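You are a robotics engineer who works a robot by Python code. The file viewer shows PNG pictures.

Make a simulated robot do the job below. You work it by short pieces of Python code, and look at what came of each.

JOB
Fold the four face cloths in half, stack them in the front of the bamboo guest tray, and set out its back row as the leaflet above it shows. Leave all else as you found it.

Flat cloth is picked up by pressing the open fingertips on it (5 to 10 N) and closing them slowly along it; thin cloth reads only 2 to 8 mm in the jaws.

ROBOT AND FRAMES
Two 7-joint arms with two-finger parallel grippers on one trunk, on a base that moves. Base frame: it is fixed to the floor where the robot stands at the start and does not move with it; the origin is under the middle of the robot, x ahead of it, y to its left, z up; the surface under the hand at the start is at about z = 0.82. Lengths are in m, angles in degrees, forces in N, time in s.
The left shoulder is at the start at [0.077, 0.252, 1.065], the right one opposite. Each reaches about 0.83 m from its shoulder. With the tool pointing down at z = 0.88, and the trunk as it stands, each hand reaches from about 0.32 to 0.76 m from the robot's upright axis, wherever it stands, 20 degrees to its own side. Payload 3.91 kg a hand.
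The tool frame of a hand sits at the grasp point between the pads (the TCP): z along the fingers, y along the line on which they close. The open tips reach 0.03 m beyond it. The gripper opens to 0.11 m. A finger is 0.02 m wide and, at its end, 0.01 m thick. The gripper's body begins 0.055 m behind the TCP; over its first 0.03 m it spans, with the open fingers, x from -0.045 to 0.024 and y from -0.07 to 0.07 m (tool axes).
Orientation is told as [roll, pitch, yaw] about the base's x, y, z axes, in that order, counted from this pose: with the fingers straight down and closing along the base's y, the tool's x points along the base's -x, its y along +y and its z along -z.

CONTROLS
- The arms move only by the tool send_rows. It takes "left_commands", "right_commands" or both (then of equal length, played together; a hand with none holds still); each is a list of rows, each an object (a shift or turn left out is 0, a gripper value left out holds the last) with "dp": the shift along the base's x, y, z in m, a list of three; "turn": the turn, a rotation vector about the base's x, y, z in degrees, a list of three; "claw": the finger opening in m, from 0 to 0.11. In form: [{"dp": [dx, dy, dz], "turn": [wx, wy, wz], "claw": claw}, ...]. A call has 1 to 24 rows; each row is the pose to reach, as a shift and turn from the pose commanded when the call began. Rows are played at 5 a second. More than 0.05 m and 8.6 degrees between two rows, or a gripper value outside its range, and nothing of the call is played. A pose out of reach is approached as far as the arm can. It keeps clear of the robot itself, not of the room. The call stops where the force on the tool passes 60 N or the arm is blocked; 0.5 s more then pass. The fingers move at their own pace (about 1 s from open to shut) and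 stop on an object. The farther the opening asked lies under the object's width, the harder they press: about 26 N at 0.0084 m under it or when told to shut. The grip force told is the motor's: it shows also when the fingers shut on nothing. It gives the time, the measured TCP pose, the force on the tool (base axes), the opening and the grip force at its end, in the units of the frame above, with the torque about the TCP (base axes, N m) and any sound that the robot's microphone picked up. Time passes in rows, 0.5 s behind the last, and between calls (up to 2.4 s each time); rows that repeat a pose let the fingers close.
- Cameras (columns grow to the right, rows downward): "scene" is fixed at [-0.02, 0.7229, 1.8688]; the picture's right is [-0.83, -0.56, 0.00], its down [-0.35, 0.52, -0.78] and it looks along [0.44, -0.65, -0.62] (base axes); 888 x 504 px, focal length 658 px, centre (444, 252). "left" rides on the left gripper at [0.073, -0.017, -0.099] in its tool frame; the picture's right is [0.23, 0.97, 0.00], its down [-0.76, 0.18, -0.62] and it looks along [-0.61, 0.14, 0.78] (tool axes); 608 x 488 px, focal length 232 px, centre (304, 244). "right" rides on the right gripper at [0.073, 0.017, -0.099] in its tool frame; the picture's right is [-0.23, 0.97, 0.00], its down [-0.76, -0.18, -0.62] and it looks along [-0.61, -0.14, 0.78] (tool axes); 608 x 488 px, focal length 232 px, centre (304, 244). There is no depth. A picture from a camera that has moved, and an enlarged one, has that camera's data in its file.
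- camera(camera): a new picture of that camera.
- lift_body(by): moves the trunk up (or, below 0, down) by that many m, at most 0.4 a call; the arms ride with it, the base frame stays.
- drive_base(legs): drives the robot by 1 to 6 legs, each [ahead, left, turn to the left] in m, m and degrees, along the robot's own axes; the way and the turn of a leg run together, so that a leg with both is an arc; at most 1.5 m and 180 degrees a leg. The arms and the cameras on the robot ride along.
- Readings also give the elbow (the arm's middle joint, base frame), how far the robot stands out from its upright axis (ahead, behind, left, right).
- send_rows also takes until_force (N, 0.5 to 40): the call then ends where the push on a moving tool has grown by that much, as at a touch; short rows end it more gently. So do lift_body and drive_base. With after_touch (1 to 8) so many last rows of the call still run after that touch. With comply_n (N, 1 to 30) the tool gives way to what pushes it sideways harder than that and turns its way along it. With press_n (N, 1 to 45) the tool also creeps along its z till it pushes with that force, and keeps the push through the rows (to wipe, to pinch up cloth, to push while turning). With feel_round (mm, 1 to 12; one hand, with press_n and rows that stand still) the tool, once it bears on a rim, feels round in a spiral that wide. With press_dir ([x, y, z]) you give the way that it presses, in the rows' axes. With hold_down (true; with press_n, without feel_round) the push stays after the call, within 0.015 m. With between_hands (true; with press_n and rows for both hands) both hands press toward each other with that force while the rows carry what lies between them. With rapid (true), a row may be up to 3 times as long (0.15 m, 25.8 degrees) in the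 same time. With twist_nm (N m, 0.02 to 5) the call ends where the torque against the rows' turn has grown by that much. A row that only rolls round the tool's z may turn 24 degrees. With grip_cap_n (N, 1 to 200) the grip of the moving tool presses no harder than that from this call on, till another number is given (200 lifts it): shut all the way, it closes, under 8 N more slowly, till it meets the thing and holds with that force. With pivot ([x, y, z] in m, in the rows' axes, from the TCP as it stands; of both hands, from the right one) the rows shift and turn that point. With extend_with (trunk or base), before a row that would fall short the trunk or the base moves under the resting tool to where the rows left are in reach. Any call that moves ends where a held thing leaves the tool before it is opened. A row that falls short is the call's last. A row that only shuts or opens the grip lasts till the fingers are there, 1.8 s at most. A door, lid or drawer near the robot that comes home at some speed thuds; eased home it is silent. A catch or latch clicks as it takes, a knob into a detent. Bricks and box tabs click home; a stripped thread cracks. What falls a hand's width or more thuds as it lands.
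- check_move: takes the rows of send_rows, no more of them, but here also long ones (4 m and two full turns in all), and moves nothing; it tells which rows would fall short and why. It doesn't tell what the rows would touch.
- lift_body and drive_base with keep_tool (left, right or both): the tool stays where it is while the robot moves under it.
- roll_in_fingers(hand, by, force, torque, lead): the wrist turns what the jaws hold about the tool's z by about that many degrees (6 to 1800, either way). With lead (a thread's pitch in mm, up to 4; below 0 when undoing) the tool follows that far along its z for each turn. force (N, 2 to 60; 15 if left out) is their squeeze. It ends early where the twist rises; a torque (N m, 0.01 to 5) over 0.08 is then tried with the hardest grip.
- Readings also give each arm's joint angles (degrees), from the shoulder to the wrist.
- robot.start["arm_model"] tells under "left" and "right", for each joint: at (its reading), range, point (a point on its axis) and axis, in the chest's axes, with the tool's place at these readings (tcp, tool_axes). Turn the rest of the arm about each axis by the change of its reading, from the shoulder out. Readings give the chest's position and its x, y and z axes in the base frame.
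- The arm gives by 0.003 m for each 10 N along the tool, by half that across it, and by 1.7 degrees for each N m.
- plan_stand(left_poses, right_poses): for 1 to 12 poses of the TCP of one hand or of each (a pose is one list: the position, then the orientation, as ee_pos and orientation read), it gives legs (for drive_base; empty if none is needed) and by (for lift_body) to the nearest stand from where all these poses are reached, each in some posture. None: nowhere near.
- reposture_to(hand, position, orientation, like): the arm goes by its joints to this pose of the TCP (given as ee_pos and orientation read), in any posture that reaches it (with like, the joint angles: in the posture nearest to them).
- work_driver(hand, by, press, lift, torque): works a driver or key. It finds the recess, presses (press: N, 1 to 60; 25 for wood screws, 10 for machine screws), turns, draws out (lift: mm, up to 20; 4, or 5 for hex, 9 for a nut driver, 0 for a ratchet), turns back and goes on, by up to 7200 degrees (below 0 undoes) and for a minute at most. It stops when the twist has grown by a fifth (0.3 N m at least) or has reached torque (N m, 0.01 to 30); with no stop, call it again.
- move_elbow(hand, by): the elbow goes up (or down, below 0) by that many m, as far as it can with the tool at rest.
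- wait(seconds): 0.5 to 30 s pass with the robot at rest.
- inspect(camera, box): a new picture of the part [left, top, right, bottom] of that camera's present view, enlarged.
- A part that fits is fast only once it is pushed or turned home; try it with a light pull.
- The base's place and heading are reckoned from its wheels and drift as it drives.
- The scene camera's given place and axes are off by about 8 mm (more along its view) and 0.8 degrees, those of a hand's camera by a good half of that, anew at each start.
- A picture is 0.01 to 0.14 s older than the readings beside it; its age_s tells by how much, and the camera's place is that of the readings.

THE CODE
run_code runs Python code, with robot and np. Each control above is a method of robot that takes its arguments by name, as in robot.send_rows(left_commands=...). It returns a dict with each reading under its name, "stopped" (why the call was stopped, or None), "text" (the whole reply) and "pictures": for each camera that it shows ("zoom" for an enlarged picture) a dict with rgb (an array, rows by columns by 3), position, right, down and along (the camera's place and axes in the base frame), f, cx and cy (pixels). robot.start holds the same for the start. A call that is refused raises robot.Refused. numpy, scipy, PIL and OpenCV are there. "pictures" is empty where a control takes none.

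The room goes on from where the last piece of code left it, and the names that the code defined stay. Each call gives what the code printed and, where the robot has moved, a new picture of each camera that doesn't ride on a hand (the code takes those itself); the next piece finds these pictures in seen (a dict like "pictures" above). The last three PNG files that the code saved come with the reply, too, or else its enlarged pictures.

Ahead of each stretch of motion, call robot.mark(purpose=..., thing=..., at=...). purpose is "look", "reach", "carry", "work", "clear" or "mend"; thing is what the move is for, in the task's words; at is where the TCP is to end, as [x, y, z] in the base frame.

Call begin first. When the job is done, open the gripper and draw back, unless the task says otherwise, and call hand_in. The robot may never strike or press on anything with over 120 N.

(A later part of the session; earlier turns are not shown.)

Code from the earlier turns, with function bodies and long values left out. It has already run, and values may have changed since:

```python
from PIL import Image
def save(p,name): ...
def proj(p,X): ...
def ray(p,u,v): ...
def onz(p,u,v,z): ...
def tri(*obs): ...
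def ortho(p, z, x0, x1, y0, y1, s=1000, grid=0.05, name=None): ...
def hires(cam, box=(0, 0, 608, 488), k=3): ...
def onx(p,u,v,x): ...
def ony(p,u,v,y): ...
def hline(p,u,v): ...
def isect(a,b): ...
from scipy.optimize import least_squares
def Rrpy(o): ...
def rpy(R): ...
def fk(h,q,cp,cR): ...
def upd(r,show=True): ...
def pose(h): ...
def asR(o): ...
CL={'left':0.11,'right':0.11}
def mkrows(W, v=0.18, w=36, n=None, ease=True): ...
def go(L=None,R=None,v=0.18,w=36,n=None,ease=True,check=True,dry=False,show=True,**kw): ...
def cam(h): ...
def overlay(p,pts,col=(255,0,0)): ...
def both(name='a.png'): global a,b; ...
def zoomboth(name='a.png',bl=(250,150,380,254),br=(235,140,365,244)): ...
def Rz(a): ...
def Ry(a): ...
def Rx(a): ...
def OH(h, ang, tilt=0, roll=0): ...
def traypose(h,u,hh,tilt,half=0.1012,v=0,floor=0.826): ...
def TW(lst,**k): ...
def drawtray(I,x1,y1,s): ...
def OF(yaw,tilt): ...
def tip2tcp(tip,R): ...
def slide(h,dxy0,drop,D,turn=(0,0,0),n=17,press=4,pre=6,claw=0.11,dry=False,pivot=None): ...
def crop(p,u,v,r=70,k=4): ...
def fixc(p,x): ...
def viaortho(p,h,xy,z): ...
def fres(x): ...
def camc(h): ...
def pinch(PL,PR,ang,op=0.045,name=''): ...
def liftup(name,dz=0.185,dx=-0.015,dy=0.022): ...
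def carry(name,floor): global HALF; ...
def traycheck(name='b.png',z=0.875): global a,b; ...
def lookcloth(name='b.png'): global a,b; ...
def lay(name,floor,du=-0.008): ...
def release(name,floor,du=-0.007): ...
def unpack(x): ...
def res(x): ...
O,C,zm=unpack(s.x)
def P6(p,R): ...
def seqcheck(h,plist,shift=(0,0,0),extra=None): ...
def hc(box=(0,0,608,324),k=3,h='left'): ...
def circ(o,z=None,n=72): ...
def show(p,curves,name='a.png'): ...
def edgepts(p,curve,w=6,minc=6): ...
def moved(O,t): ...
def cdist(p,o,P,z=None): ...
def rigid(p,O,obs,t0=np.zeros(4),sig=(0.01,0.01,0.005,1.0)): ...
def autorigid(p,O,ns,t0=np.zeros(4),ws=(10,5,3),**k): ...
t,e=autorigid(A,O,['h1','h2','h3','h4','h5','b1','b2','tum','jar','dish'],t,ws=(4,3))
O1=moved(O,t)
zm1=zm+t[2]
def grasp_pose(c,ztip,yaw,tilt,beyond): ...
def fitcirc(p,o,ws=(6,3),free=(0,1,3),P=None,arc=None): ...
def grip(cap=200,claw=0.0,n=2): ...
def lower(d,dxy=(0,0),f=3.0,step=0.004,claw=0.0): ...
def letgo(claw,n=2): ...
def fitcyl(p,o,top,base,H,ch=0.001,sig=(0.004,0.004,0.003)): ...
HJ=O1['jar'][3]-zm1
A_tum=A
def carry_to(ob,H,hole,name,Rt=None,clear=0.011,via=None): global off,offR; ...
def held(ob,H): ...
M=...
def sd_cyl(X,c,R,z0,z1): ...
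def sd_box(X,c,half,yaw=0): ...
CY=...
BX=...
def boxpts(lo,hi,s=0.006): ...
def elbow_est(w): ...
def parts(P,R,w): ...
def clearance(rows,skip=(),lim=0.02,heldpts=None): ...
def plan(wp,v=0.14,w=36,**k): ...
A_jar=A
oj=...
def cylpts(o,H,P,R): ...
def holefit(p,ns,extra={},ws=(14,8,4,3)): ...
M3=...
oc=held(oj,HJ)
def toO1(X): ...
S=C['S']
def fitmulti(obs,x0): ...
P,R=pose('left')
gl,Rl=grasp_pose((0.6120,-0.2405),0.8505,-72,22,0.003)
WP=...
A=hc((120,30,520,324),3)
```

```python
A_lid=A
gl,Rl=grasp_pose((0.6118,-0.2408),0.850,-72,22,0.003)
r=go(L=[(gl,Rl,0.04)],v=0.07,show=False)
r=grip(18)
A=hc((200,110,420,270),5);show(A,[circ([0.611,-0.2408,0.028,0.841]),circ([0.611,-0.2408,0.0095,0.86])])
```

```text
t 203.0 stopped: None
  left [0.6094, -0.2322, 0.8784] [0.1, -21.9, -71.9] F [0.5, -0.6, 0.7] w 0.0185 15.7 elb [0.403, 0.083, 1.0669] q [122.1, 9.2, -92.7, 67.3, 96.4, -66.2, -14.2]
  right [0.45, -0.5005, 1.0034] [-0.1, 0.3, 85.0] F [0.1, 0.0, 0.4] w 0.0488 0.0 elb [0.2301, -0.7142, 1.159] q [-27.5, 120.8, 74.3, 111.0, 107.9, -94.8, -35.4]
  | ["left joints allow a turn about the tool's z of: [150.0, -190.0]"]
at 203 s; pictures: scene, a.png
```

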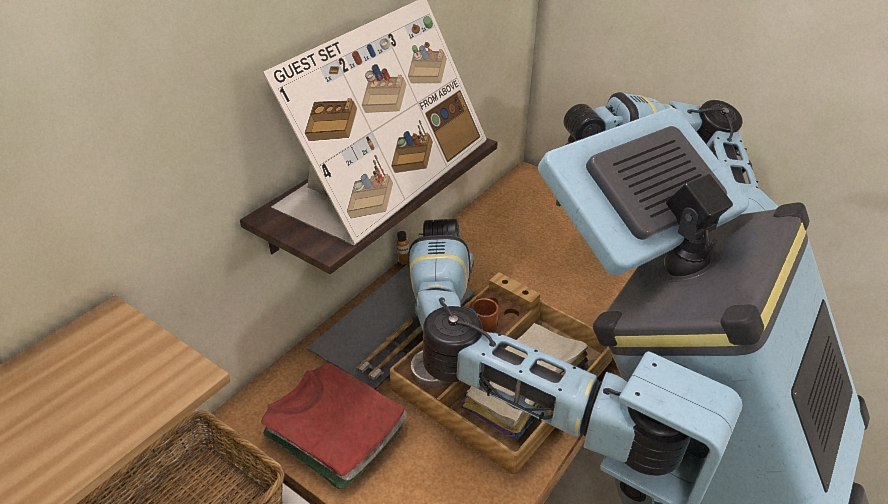

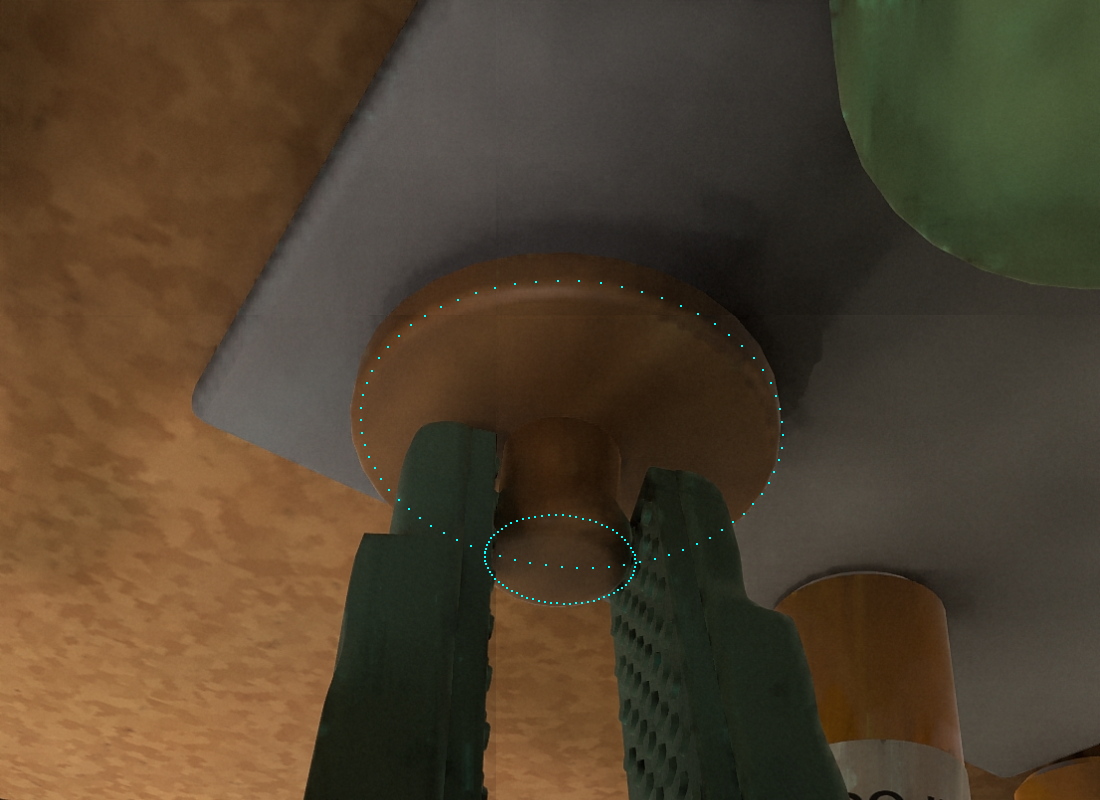

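```python
Pg,Rg=pose('left');ol=np.array([0.6105,-0.2405,0.0285,0.842]);HL=0.842-zm1
Rt=OF(-25,22);offR=Rg.T@(np.r_[ol[:2],zm1]-Pg)
tgt=np.array([0.4728,-0.1565,0.923+0.011])-Rt@offR;print(tgt)
WP=[(Pg+[-0.008,0.003,0.03],OF(-68,22),0),([0.565,-0.215,0.94],OF(-48,22),0),([0.52,-0.195,0.98],OF(-34,22),0),(tgt,Rt,0)]
plan(WP,v=0.10,skip=['lid','knob'],heldpts=cylpts(ol,HL,Pg,Rg),lim=0.025);
```

```text
[ 0.4659 -0.1515  0.9807]
CHECK 13 every row is in reach
close: [(('held', 'table'), 0.0059, 1), (('held', 'tray'), 0.0085, 5), (('held', 'jar'), 0.0106, 10), (('held', 'tum'), 0.0167, 13), (('fing', 'tum'), 0.0171, 13), (('fing', 'table'), 0.021, 1)]
at 203 s; pictures: scene
```

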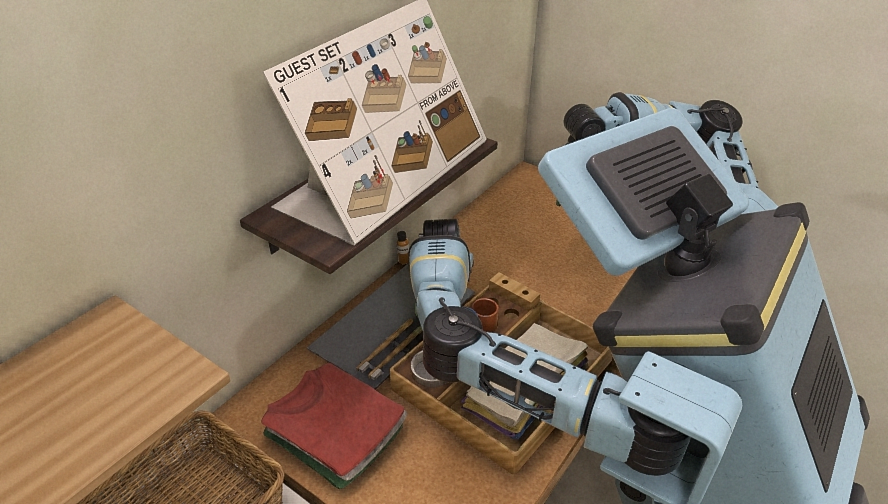

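```python
robot.mark(purpose='carry',thing='jar lid',at=list(tgt-[0,0,0.016]))
WP=[(Pg+[-0.006,0.003,0.032],OF(-68,22),0),([0.568,-0.215,0.943],OF(-48,22),0),([0.52,-0.195,0.983],OF(-34,22),0),(tgt,Rt,0)]
r=go(L=WP,v=0.10)
A=hc((190,90,430,270),5);oc=held(ol,HL);print(oc)
show(A,[circ(oc),circ([0.4728,-0.1565,0.0278,0.923]),circ(M['h3'])])
```

```text
t 206.3 stopped: None
  left [0.4663, -0.1517, 0.9807] [0.0, -22.3, -25.0] F [1.2, -0.1, -0.9] w 0.0185 15.5 elb [0.3609, 0.1842, 1.174] q [143.5, 27.1, -96.5, 116.0, 88.2, -75.3, 66.4]
  right [0.45, -0.5007, 1.0035] [-0.1, 0.3, 84.9] F [0.3, -0.2, 0.2] w 0.0488 0.1 elb [0.2298, -0.7139, 1.1569] q [-27.1, 120.9, 74.5, 110.9, 108.1, -95.2, -35.4]
  | ["left joints allow a turn about the tool's z of: [230.0, -100.0]"]
[ 0.4734 -0.1568  0.0285  0.9444]
at 206 s; pictures: scene, a.png
```

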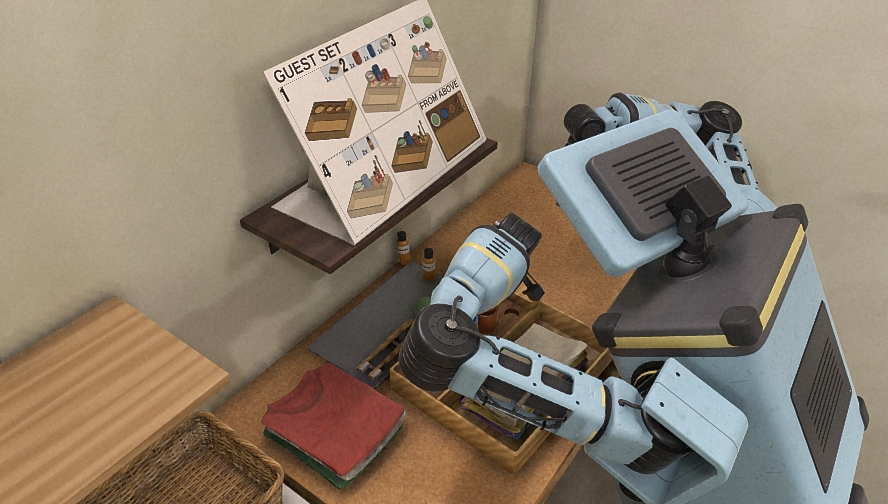

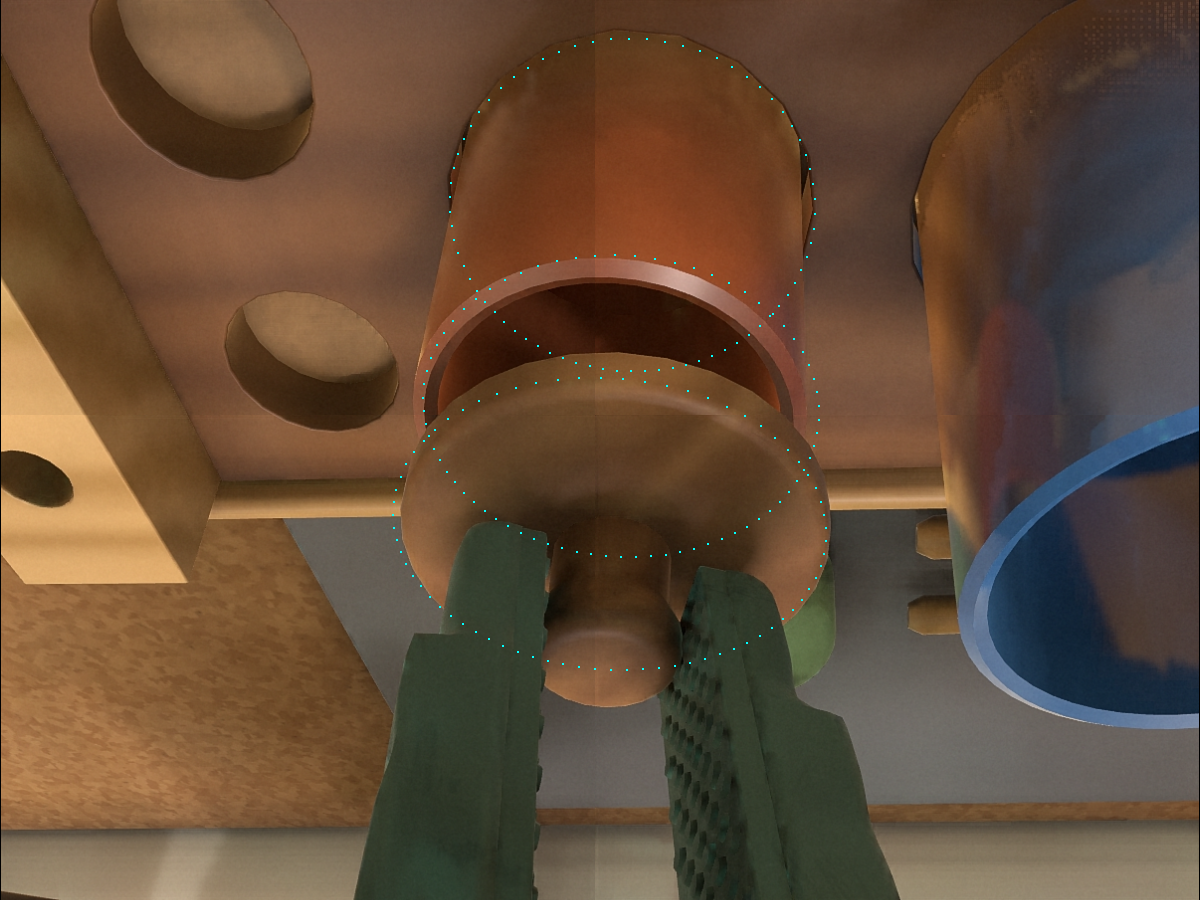

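```python
jt,e=fitcyl(A,[0.4728,-0.1565,0.0278,0.923],[(414,400),(425,345),(465,298),(530,267),(600,256),(670,263),(735,292),(785,340),(806,400)],[],0,sig=(0.003,0.003,0.0015));print(jt,e)
Mh=holefit(A,['h4','h5']);print(Mh['h3'])
for R_ in(0.028,0.0285,0.029):
    lb,e=fitcyl(A,[oc[0],oc[1],R_,oc[3]-0.004],[(400,505),(415,445),(460,398),(530,364),(600,352),(680,362),(750,393),(805,445),(829,505)],[],0);print(lb,e)
P,R=pose('left')
print('knob axis by fingers',P+R@np.array([0,0,0.027]))
for zz in(0.958,0.961):print(fitcirc(A,[oc[0],oc[1],0.0095,zz],free=(0,1),P=[(545,665),(570,697),(610,707),(650,697),(678,660)]))
```

```text
[ 0.4727 -0.158   0.0278  0.9226] 0.6972600127702255
hole shift [-0.0006 -0.0014 -0.0018  0.1686] 0.716844458764361
[ 0.4723 -0.1578  0.0292  0.8766]
[ 0.4717 -0.1559  0.028   0.942 ] 0.5476753564872618
[ 0.4736 -0.1564  0.0285  0.9403] 0.5845033213383088
[ 0.4756 -0.1569  0.029   0.9385] 0.7236230346484717
knob axis by fingers [ 0.4756 -0.156   0.9557]
(array([ 0.4774, -0.1567,  0.0095,  0.958 ]), 1.0092320337465321)
(array([ 0.4765, -0.1567,  0.0095,  0.961 ]), 0.27198095289277413)
at 206 s; pictures: none, as the robot has not moved
```

```python
r=lower(0.021,(-0.001,-0.0016),step=0.003)
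A=hc((190,90,430,270),5);oc=held(ol,HL);print(oc,oc[3]-HL)
show(A,[circ(jt)])
```

```text
t 208.2 stopped: stopped in row 7 (left hand): the force on the tool changed by as much as was asked; the commanded pose now lies on the row's line, as far along as the tool got
  left [0.4649, -0.1536, 0.9648] [0.0, -22.3, -25.1] F [0.7, 0.4, 0.0] w 0.0185 15.8 elb [0.365, 0.183, 1.1648] q [141.8, 26.8, -97.4, 116.9, 85.8, -74.4, 67.8]
  right [0.45, -0.5005, 1.0035] [-0.1, 0.3, 85.0] F [0.4, 0.0, 0.5] w 0.0488 0.1 elb [0.2298, -0.7139, 1.1569] q [-27.2, 120.9, 74.5, 110.9, 108.1, -95.2, -35.4]
  | ["left joints allow a turn about the tool's z of: [240.0, -100.0]", "stopped in row 7 (left hand): the force on the tool changed by as much as was asked; the commanded pose now lies on the row's line, as far along as the tool got"]
went down 0.0159 torque [-0.06, 0.06, -0.02]
[ 0.472  -0.1587  0.0285  0.9285] 0.9181841471267054
at 208 s; pictures: scene, a.png
```

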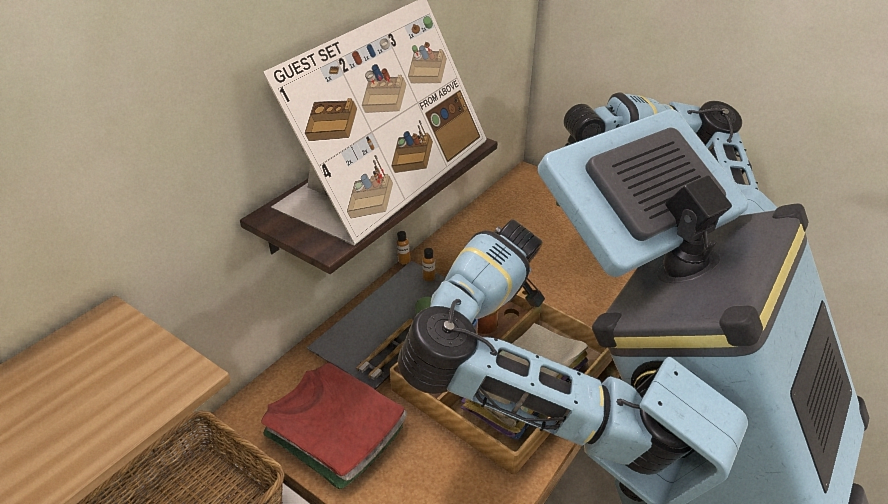

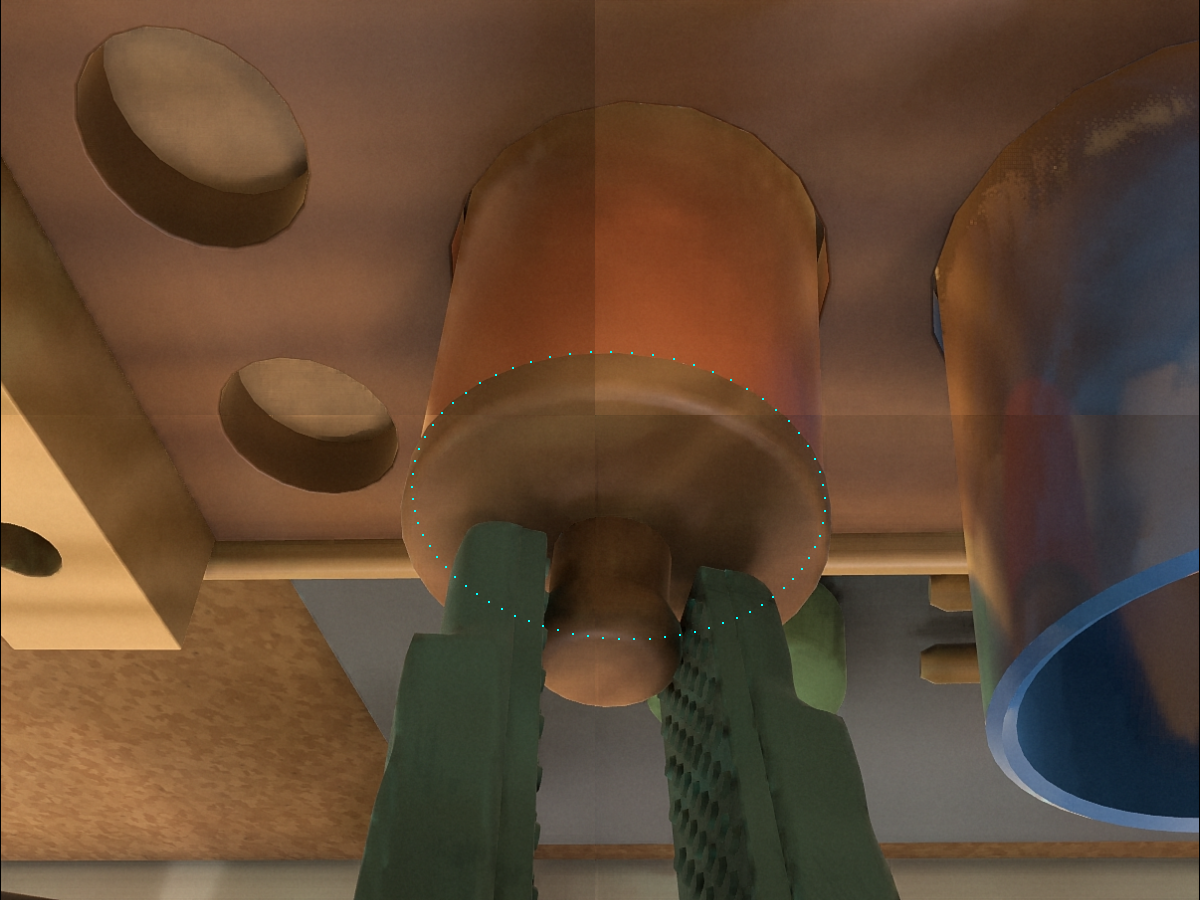

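```python
CY['lid']=((0.4725,-0.158),.029,.92,.93);CY['knob']=((0.4725,-0.158),.01,.92,.952)
gs,Rs=grasp_pose((0.6148,-0.1545),0.8515,-78,20,0.004);print(gs)
P,R=pose('left');CL['left']=0.034
WP=[(P+[-0.004,0.002,0.03],R,0.034),([0.53,-0.152,0.995],OF(-42,21),0.06),([0.578,-0.145,0.945],OF(-60,21),0.072),(gs-0.03*Rs[:,2],Rs,0.072)]
cl=plan(WP+[(gs,Rs,0.072)],lim=0.025)
```

```text
[ 0.6135 -0.1484  0.8797]
CHECK 12 every row is in reach
close: [(('fing', 'soap'), 0.006, 12), (('fing', 'knob'), 0.0064, 1), (('fing', 'tray'), 0.0075, 12), (('fing', 'tum'), 0.0091, 1), (('fing', 'lid'), 0.0102, 1), (('wrist', 'shelf'), 0.0102, 8), (('fing', 'jar'), 0.0172, 1), (('fing', 'table'), 0.0181, 12)]
at 208 s; pictures: scene
```

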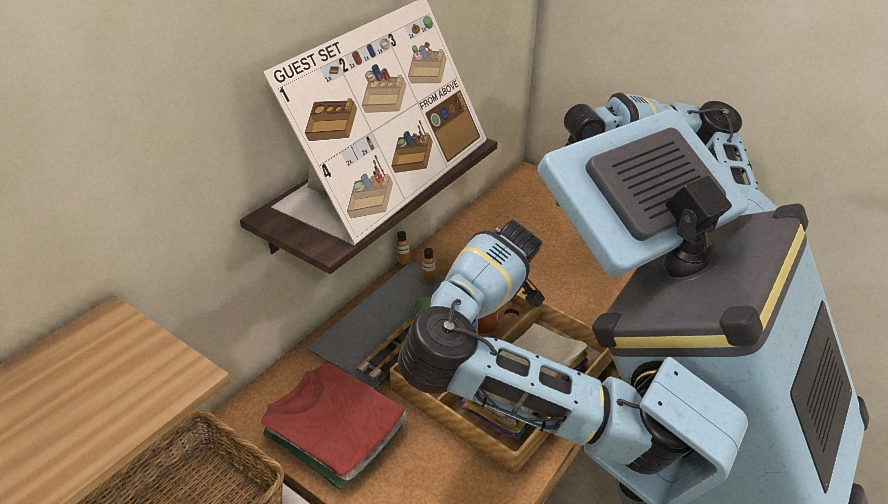

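```python
WP=[(P+[-0.004,0.002,0.03],R,0.032),([0.53,-0.155,0.99],OF(-30,28),0.055),([0.588,-0.15,0.94],OF(-52,28),0.068),(gs-0.026*Rs[:,2],Rs,0.068)]
CL['left']=0.032
cl=plan(WP+[(gs,Rs,0.068)],lim=0.03)
```

```text
CHECK 15 every row is in reach
close: [(('fing', 'soap'), 0.004, 15), (('fing', 'knob'), 0.0054, 1), (('fing', 'tray'), 0.0094, 15), (('fing', 'lid'), 0.0097, 1), (('fing', 'tum'), 0.01, 1), (('cam', 'tum'), 0.0141, 10), (('fing', 'jar'), 0.0167, 1), (('fing', 'table'), 0.0181, 15), (('wrist', 'shelf'), 0.0249, 11), (('body', 'tum'), 0.0285, 15)]
at 208 s; pictures: scene
```

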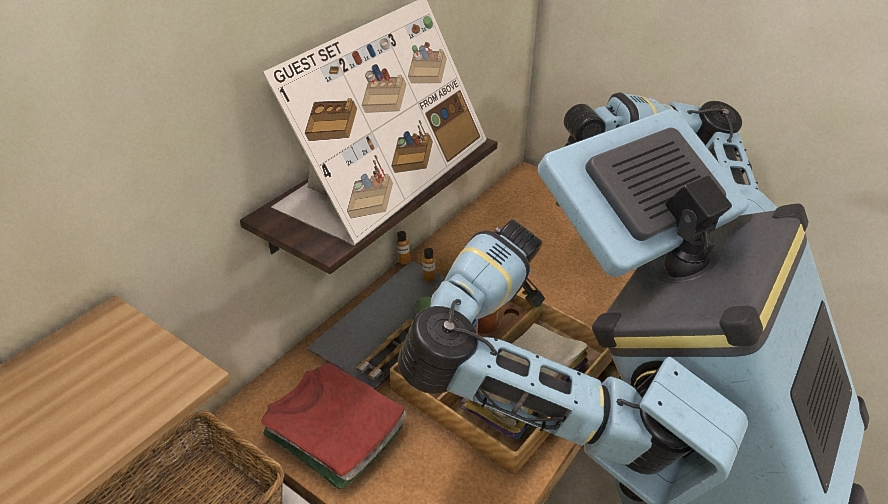

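```python
robot.mark(purpose='clear',thing='jar lid',at=list(WP[0][0]))
letgo(0.032,1)
robot.mark(purpose='reach',thing='soap',at=list(gs))
WP[2]=([0.589,-0.15,0.942],OF(-53,27),0.068)
r=go(L=WP,v=0.11)
A=hc((120,30,520,324),3);os_=np.array([0.6148,-0.1545,0.0258,0.857]);show(A,[circ(os_),circ(os_,zm1+0.003)])
```

```text
t 212.1 stopped: None
  left [0.6117, -0.1395, 0.9045] [-0.2, -19.7, -77.8] F [0.4, -0.2, 0.4] w 0.0686 0.0 elb [0.3911, 0.152, 1.0831] q [125.4, 21.3, -92.4, 73.8, 102.0, -72.0, -25.9]
  right [0.4501, -0.5006, 1.0035] [-0.1, 0.3, 85.0] F [0.0, 0.2, 0.4] w 0.0488 0.1 elb [0.2299, -0.714, 1.158] q [-27.3, 120.9, 74.4, 110.9, 108.0, -95.0, -35.4]
  | ["left joints allow a turn about the tool's z of: [140.0, -220.0]"]
at 212 s; pictures: scene, a.png
```

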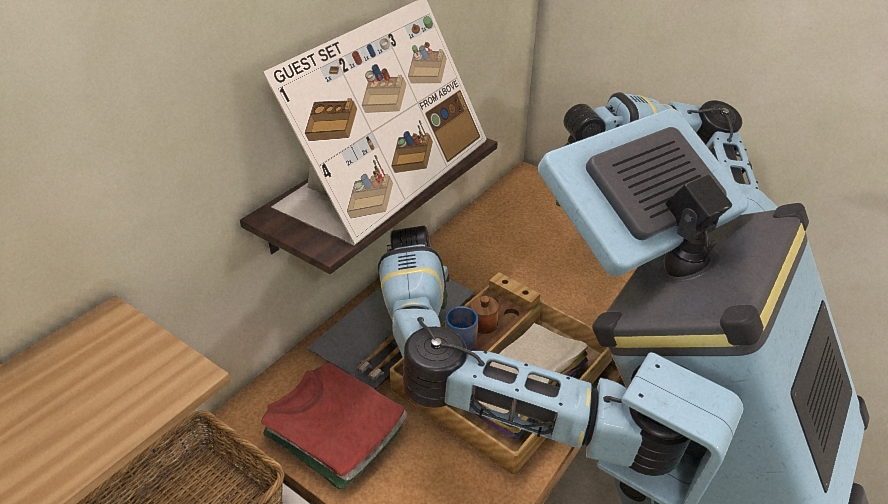

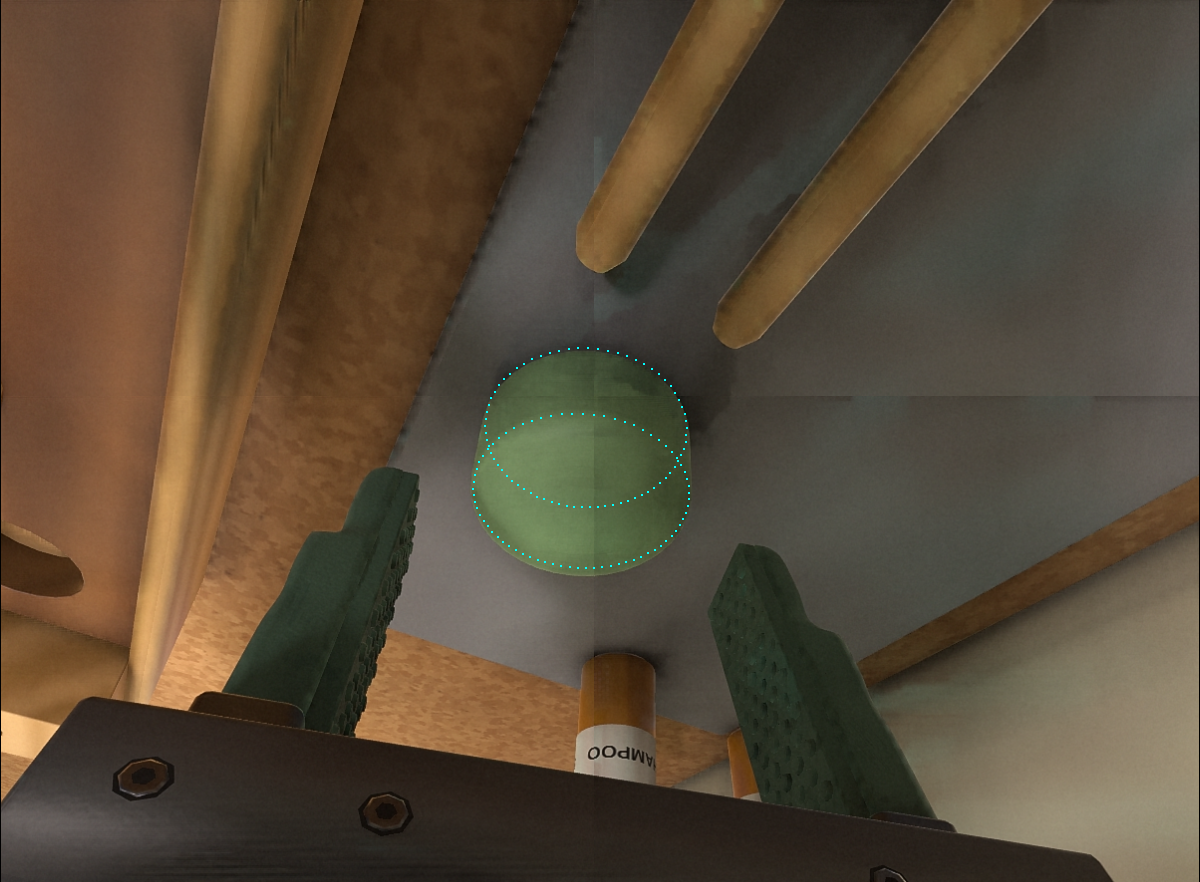

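```python
A_soap=A
gs,Rs=grasp_pose((0.6158,-0.155),0.852,-78,20,0.004)
r=go(L=[(gs,Rs,0.068)],v=0.07,show=False)
r=grip(12)
os_=np.array([0.6152,-0.155,0.0262,0.858])
A=hc((200,110,420,270),5);show(A,[circ(os_),circ(os_,zm1+0.003)])
Pg,Rg=pose('left');HS=0.858-zm1
Rt=OF(-50,20);offR=Rg.T@(np.r_[os_[:2],zm1]-Pg)
tgt=np.array([0.4912,0.008,0.8935+0.008])-Rt@offR;print(tgt)
WP=[(Pg+[0,0.005,0.03],OF(-78,20),0),([0.607,-0.05,0.918],OF(-68,20),0),([0.572,0.008,0.935],OF(-45,20),0),([0.53,0.015,0.952],OF(-45,20),0),(tgt,Rt,0)]
cl=plan(WP+[(tgt-[0,0,0.024],Rt,0)],v=0.10,skip=['soap'],heldpts=cylpts(os_,HS,Pg,Rg),lim=0.025)
```

```text
t 215.0 stopped: None
  left [0.6147, -0.1491, 0.8802] [0.1, -20.2, -78.3] F [0.3, -0.3, 0.6] w 0.0504 10.4 elb [0.3941, 0.1441, 1.0691] q [122.9, 19.8, -92.7, 72.4, 100.2, -69.7, -26.6]
  right [0.4501, -0.5005, 1.0035] [-0.1, 0.3, 85.0] F [-0.1, 0.2, 0.3] w 0.0488 0.1 elb [0.2299, -0.714, 1.158] q [-27.3, 120.9, 74.4, 110.9, 108.0, -95.0, -35.4]
  | ["left joints allow a turn about the tool's z of: [140.0, -200.0]"]
[0.4881 0.0129 0.95  ]
CHECK 18 every row is in reach
close: [(('held', 'dish'), -0.0136, 18), (('held', 'tray'), -0.0036, 18), (('fing', 'dish'), 0.0009, 18), (('held', 'table'), 0.0064, 1), (('fing', 'tray'), 0.0122, 9), (('held', 'br2'), 0.0132, 4), (('held', 'br1'), 0.0133, 4), (('body', 'tum'), 0.0209, 6), (('fing', 'tum'), 0.0221, 15), (('fing', 'table'), 0.0233, 1), (('wrist', 'shelf'), 0.0234, 9)]
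at 215 s; pictures: scene, a.png
```

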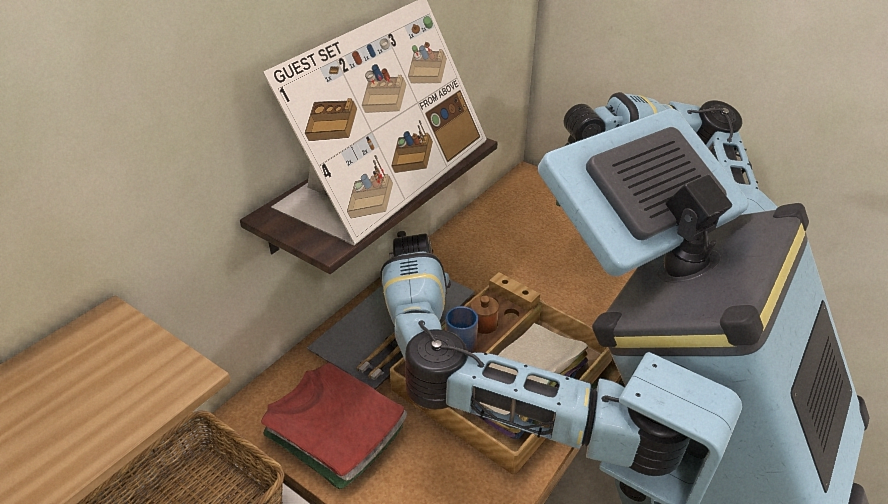

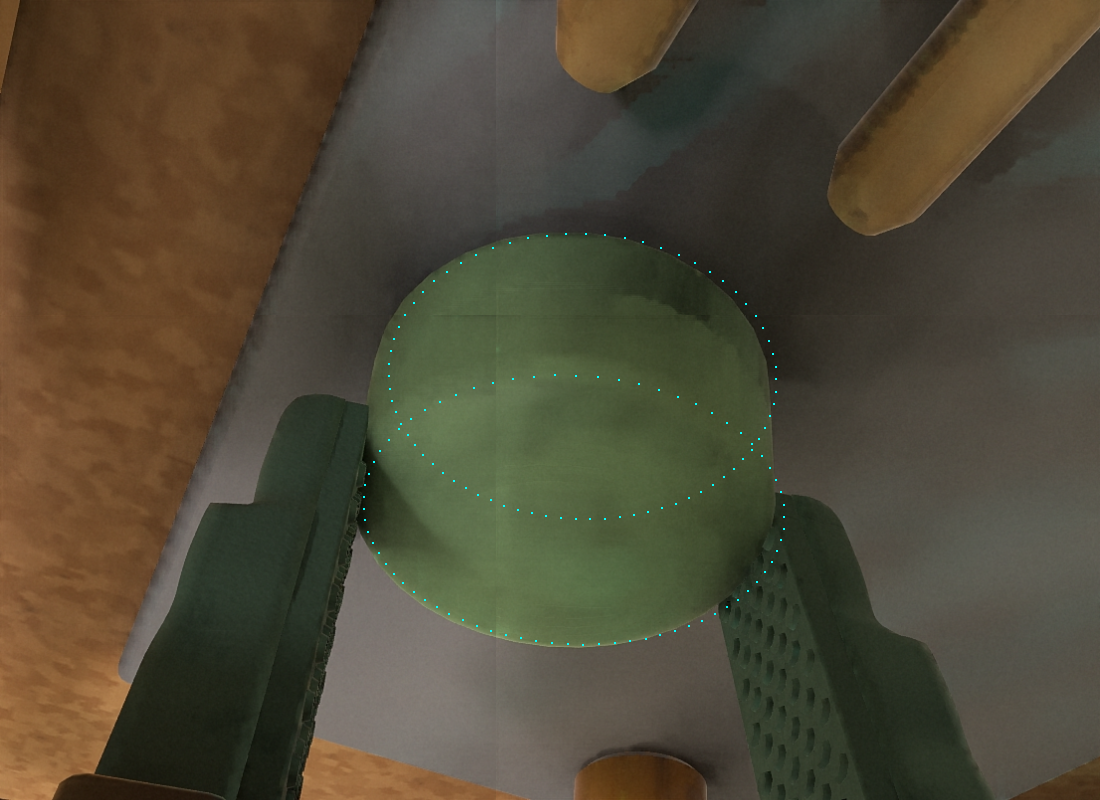

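```python
os_[0]-=0.001;offR=Rg.T@(np.r_[os_[:2],zm1]-Pg);tgt=np.array([0.4912,0.008,0.8935+0.008])-Rt@offR
WP=[(Pg+[0,0.005,0.03],OF(-78,20),0),([0.607,-0.05,0.92],OF(-64,20),0),([0.575,0.008,0.941],OF(-38,20),0),([0.535,0.016,0.957],OF(-40,20),0),(tgt,Rt,0)]
cl=plan(WP,v=0.10,skip=['soap'],heldpts=cylpts(os_,HS,Pg,Rg),lim=0.025)
assert min(v[0] for v in cl.values())>0.005 and cl.get(('wrist','shelf'),(1,))[0]>0.017
robot.mark(purpose='carry',thing='soap',at=list(tgt-[0,0,0.024]))
r=go(L=WP,v=0.10)
A=hc((170,70,450,280),4);oc=held(os_,HS);print(oc)
show(A,[circ(oc),circ([0.4912,0.008,0.0416,0.8935]),circ([0.4912,0.008,0.0383,0.8935]),circ(O1['h1'])])
```

```text
CHECK 18 every row is in reach
close: [(('held', 'tray'), 0.0036, 11), (('held', 'table'), 0.0061, 1), (('held', 'dish'), 0.0079, 18), (('held', 'br2'), 0.0138, 4), (('held', 'br1'), 0.0142, 4), (('fing', 'tray'), 0.0165, 9), (('body', 'tum'), 0.0204, 6), (('wrist', 'shelf'), 0.0214, 10), (('fing', 'tum'), 0.0226, 17), (('fing', 'table'), 0.0229, 1), (('fing', 'dish'), 0.0249, 18)]
Traceback (most recent call last):
  File "code90", line 5, in <module>
    assert min(v[0] for v in cl.values())>0.005 and cl.get(('wrist','shelf'),(1,))[0]>0.017
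           ^^^^^^^^^^^^^^^^^^^^^^^^^^^^^^^^^^^^^^^^^^^^^^^^^^^^^^^^^^^^^^^^^^^^^^^^^^^^^^^^
AssertionError
at 215 s; pictures: scene
```

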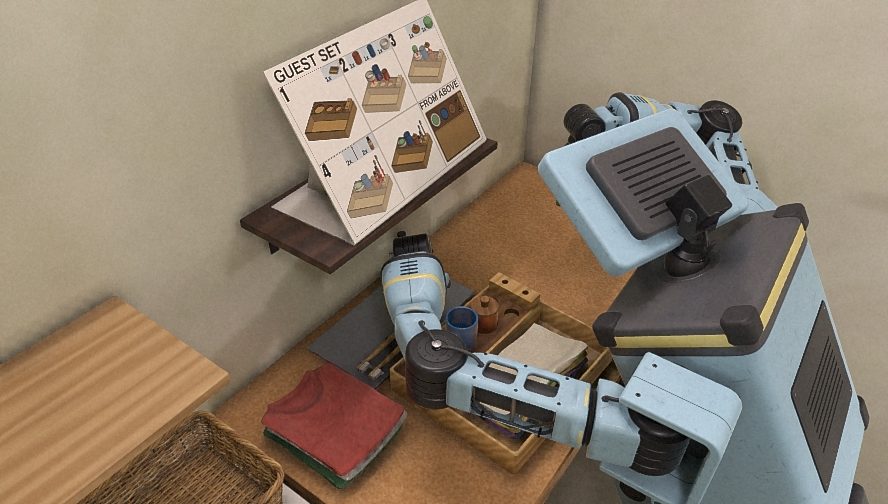

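```python
BX['tray']=((0.397,-0.10,0.85),(0.152,0.178,0.031),-5.5)
WP=[(Pg+[0,0.005,0.03],OF(-78,20),0),([0.607,-0.05,0.924],OF(-62,20),0),([0.577,0.008,0.944],OF(-34,20),0),([0.535,0.016,0.958],OF(-38,20),0),(tgt,Rt,0)]
cl=plan(WP,v=0.10,skip=['soap'],heldpts=cylpts(os_,HS,Pg,Rg),lim=0.025)
assert min(v[0] for v in cl.values())>0.005 and cl.get(('wrist','shelf'),(1,))[0]>0.017
robot.mark(purpose='carry',thing='soap',at=list(tgt-[0,0,0.024]))
r=go(L=WP,v=0.10)
A=hc((170,70,450,280),4);oc=held(os_,HS);print(oc)
show(A,[circ(oc),circ([0.4912,0.008,0.0416,0.8935]),circ([0.4912,0.008,0.0383,0.8935]),circ(O1['h1'])])
```

```text
CHECK 19 every row is in reach
close: [(('held', 'table'), 0.0059, 1), (('held', 'dish'), 0.0079, 19), (('held', 'tray'), 0.0107, 12), (('held', 'br2'), 0.0152, 4), (('held', 'br1'), 0.0159, 4), (('wrist', 'shelf'), 0.018, 10), (('body', 'tum'), 0.0211, 6), (('fing', 'tum'), 0.0224, 18), (('fing', 'table'), 0.0227, 1), (('fing', 'dish'), 0.0249, 19)]
t 219.3 stopped: None
  left [0.4887, 0.0133, 0.95] [-0.1, -19.9, -49.7] F [0.7, -0.3, -0.6] w 0.0504 9.6 elb [0.2781, 0.3208, 1.111] q [136.0, 56.2, -94.9, 117.8, 95.5, -72.8, 13.1]
  right [0.4502, -0.5006, 1.0034] [-0.1, 0.3, 84.9] F [-0.2, -0.1, -0.1] w 0.0488 0.1 elb [0.23, -0.7142, 1.157] q [-27.1, 120.9, 74.5, 110.9, 108.2, -95.2, -35.4]
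  | ["left joints allow a turn about the tool's z of: [180.0, -160.0]"]
[0.4908 0.008  0.0262 0.9278]
at 219 s; pictures: scene, a.png
```

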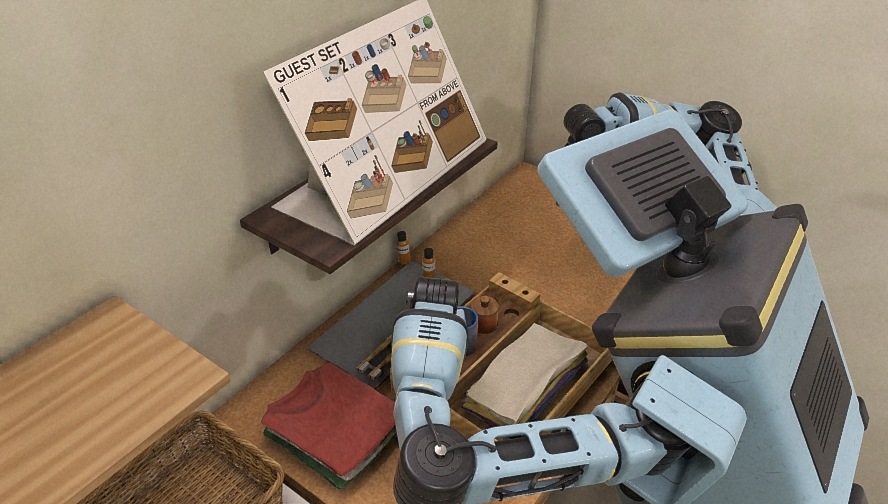

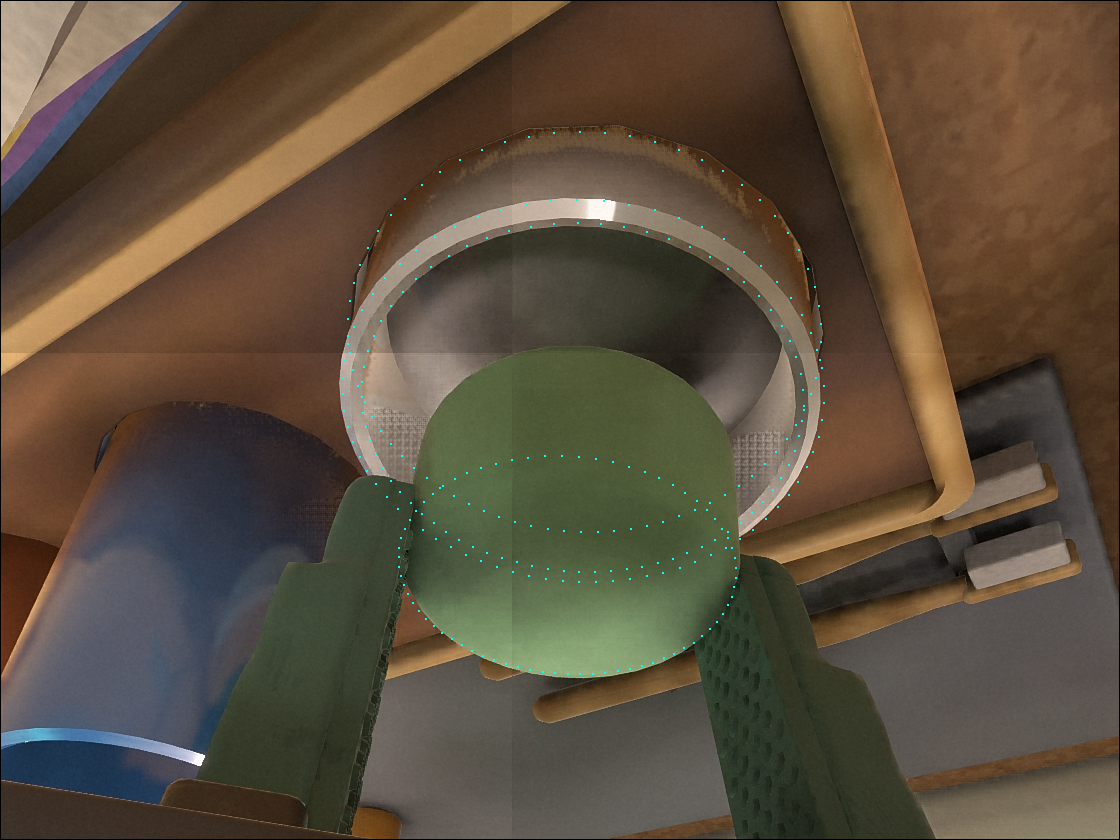

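```python
r=lower(0.025,(0,0),f=2.0)
robot.mark(purpose='clear',thing='soap',at=list(pose('left')[0]+[0,0,0.04]))
r=upd(robot.send_rows(left_commands=[{'dp':[0,0,0],'claw':0.056}]));CL['left']=0.056
A=hc((170,70,450,280),4);show(A,[])
```

```text
t 221.0 stopped: None
  left [0.4885, 0.0136, 0.9249] [-0.1, -19.9, -49.7] F [0.5, -0.4, -0.9] w 0.0504 10.0 elb [0.2779, 0.3221, 1.1039] q [134.0, 56.5, -97.4, 118.5, 92.5, -69.7, 13.5]
  right [0.4501, -0.5005, 1.0035] [-0.1, 0.3, 84.9] F [0.0, 0.1, -0.2] w 0.0488 0.1 elb [0.23, -0.7139, 1.1582] q [-27.3, 120.9, 74.4, 110.9, 108.0, -95.1, -35.4]
  | ["left joints allow a turn about the tool's z of: [180.0, -160.0]"]
went down 0.0251 torque [0.05, 0.04, 0.01]
t 221.8 stopped: None
  left [0.4885, 0.0136, 0.9249] [-0.1, -19.9, -49.7] F [0.6, -0.3, -0.3] w 0.0563 0.0 elb [0.2779, 0.3221, 1.1039] q [134.0, 56.5, -97.4, 118.5, 92.5, -69.7, 13.5]
  right [0.4501, -0.5005, 1.0034] [-0.1, 0.3, 85.0] F [0.0, 0.0, 0.0] w 0.0488 0.1 elb [0.23, -0.7139, 1.1582] q [-27.3, 120.9, 74.4, 110.9, 108.0, -95.1, -35.4]
  | ["left joints allow a turn about the tool's z of: [180.0, -160.0]"]
at 222 s; pictures: scene, a.png
```

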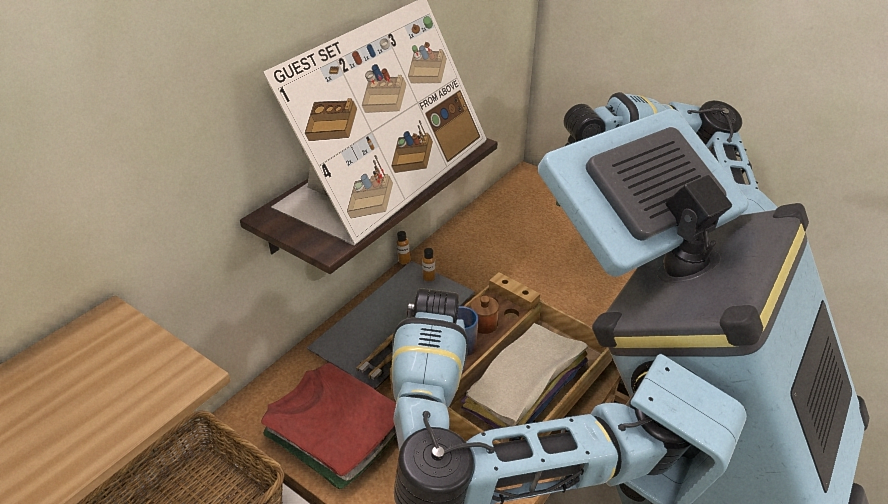

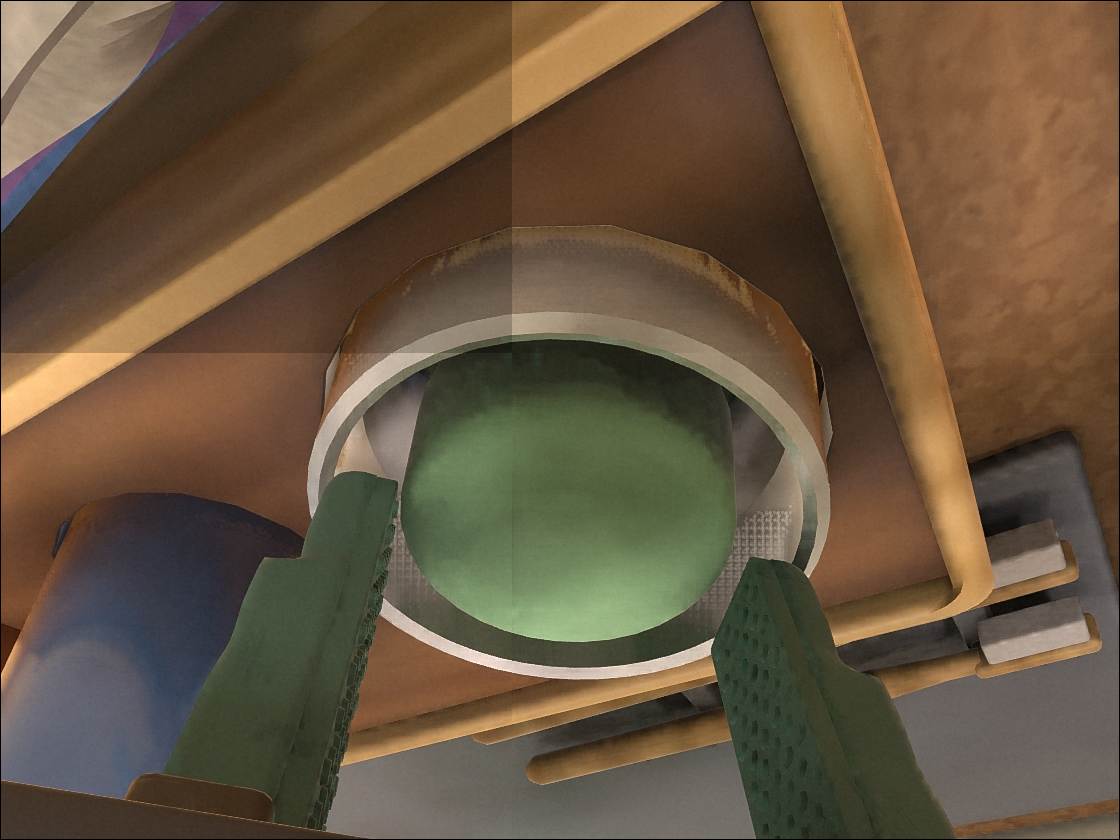

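```python
def camO1(p):
    q=dict(p);c=np.array([0.55,-0.1,0]);Rr=Rz(t[3]);q['position']=c+Rr@(p['position']-c)+t[:3]
    for k in('right','down','along'): q[k]=Rr@p[k]
    return q
S1_=camO1(C['S'])
def circ3(c,ax,R,n=240):
    ax=ax/np.linalg.norm(ax);e1=np.cross(ax,[0.3,1,0.1]);e1/=np.linalg.norm(e1);e2=np.cross(ax,e1);th=np.linspace(0,2*np.pi,n+1)
    return np.asarray(c)+R*(np.cos(th)[:,None]*e1+np.sin(th)[:,None]*e2)
def cd3(p,curve,P):
    uv=proj(p,curve);P=np.asarray(P,float);d=np.linalg.norm(P[:,None]-uv[None,:-1],axis=2);i=d.argmin(1)
    tt=uv[i+1]-uv[i];tt/=np.linalg.norm(tt,axis=1)[:,None];e=P-uv[i]
    return (e[:,0]*tt[:,1]-e[:,1]*tt[:,0])/p['f']*((curve.mean(0)-p['position'])@p['along'])
BO=[(0,A_jar,[(430,243),(460,235),(510,252),(550,285),(568,325)],[(283,570),(310,600),(360,623),(400,630),(420,620)]),
(0,A_soap,[(582,668),(595,656),(618,652),(640,657),(655,672)],[]),(0,A_lid,[(710,528),(735,521),(760,527),(779,543)],[]),
(0,S1_,[(767,345),(785,362),(805,366),(825,361),(841,345)],[(775,183),(785,170),(802,166),(820,170),(830,183)]),
(1,A_jar,[(520,510),(545,501),(585,512),(612,540)],[(457,742),(480,757),(520,765),(537,760)]),
(1,A_lid,[(823,655),(845,637),(875,633),(903,645)],[]),(1,A_tum,[(128,330),(150,323),(185,333),(208,350)],[(108,518),(130,532),(160,536),(168,530)]),
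(1,S1_,[(620,245),(638,262),(660,265),(682,258),(693,240)],[(613,84),(622,70),(640,65),(657,69),(666,81)])]
def bres(x):
    out=[]
    for i,p,b_,c_ in BO:
        c=x[5*i:5*i+3];ax=np.r_[x[5*i+3:5*i+5],1];ax/=np.linalg.norm(ax)
        out+=list(cd3(p,circ3(c+0.001*ax,ax,x[10]),b_)/0.0005)
        if c_: out+=list(cd3(p,circ3(c+(x[12]-0.0005)*ax,ax,x[11]),c_)/0.0005)
    return np.array(out+[(x[2]-zm1)/0.001,x[3]/0.01,x[4]/0.01])
s=least_squares(bres,[.685,-.26,.832,0,0,.775,-.28,.828,0,0,.0145,.01,.085],x_scale=[.001]*3+[.01]*2+[.001]*3+[.01]*2+[.001]*3,loss='soft_l1');BF=s.x;print(BF,np.median(abs(s.fun)))
ax2=np.r_[BF[8:10],1];ax2/=np.linalg.norm(ax2);print('bottle 2 top',BF[5:8]+BF[12]*ax2,np.degrees(np.arctan(BF[8:10])))
print('wall',onz(A_jar,900,572,0.8257),onz(A_jar,200,478,0.8257),onz(A_tum,300,347,0.8257),onz(A_lid,1000,595,.8257))
print('mat back edge',onz(A_jar,700,520,zm1),onz(A_tum,200,321,zm1),onz(A_lid,815,645,zm1))
r1=robot.inspect(camera='scene',box=[380,220,450,290]); save(r1['pictures']['zoom'],'a.png')
Image.fromarray(np.hstack([crop(A_jar,540,620,150,2),crop(A_lid,860,700,150,2)])).save('b.png')
```

```text
[ 0.6833 -0.2586  0.8315 -0.0005  0.007   0.7686 -0.2769  0.8314  0.06    0.0186  0.0147  0.0109  0.0824] 0.9348004281215987
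bottle 2 top [ 0.7735 -0.2753  0.9137] [3.4355 1.0633]
wall [ 0.7779 -0.1631  0.8257] [ 0.7774 -0.4124  0.8257] [ 0.7875 -0.2262  0.8257] [ 0.7779 -0.2291  0.8257]
mat back edge [ 0.7554 -0.2286  0.8317] [ 0.7587 -0.2512  0.8317] [ 0.7471 -0.2848  0.8317]
at 222 s; pictures: a.png, b.png
```

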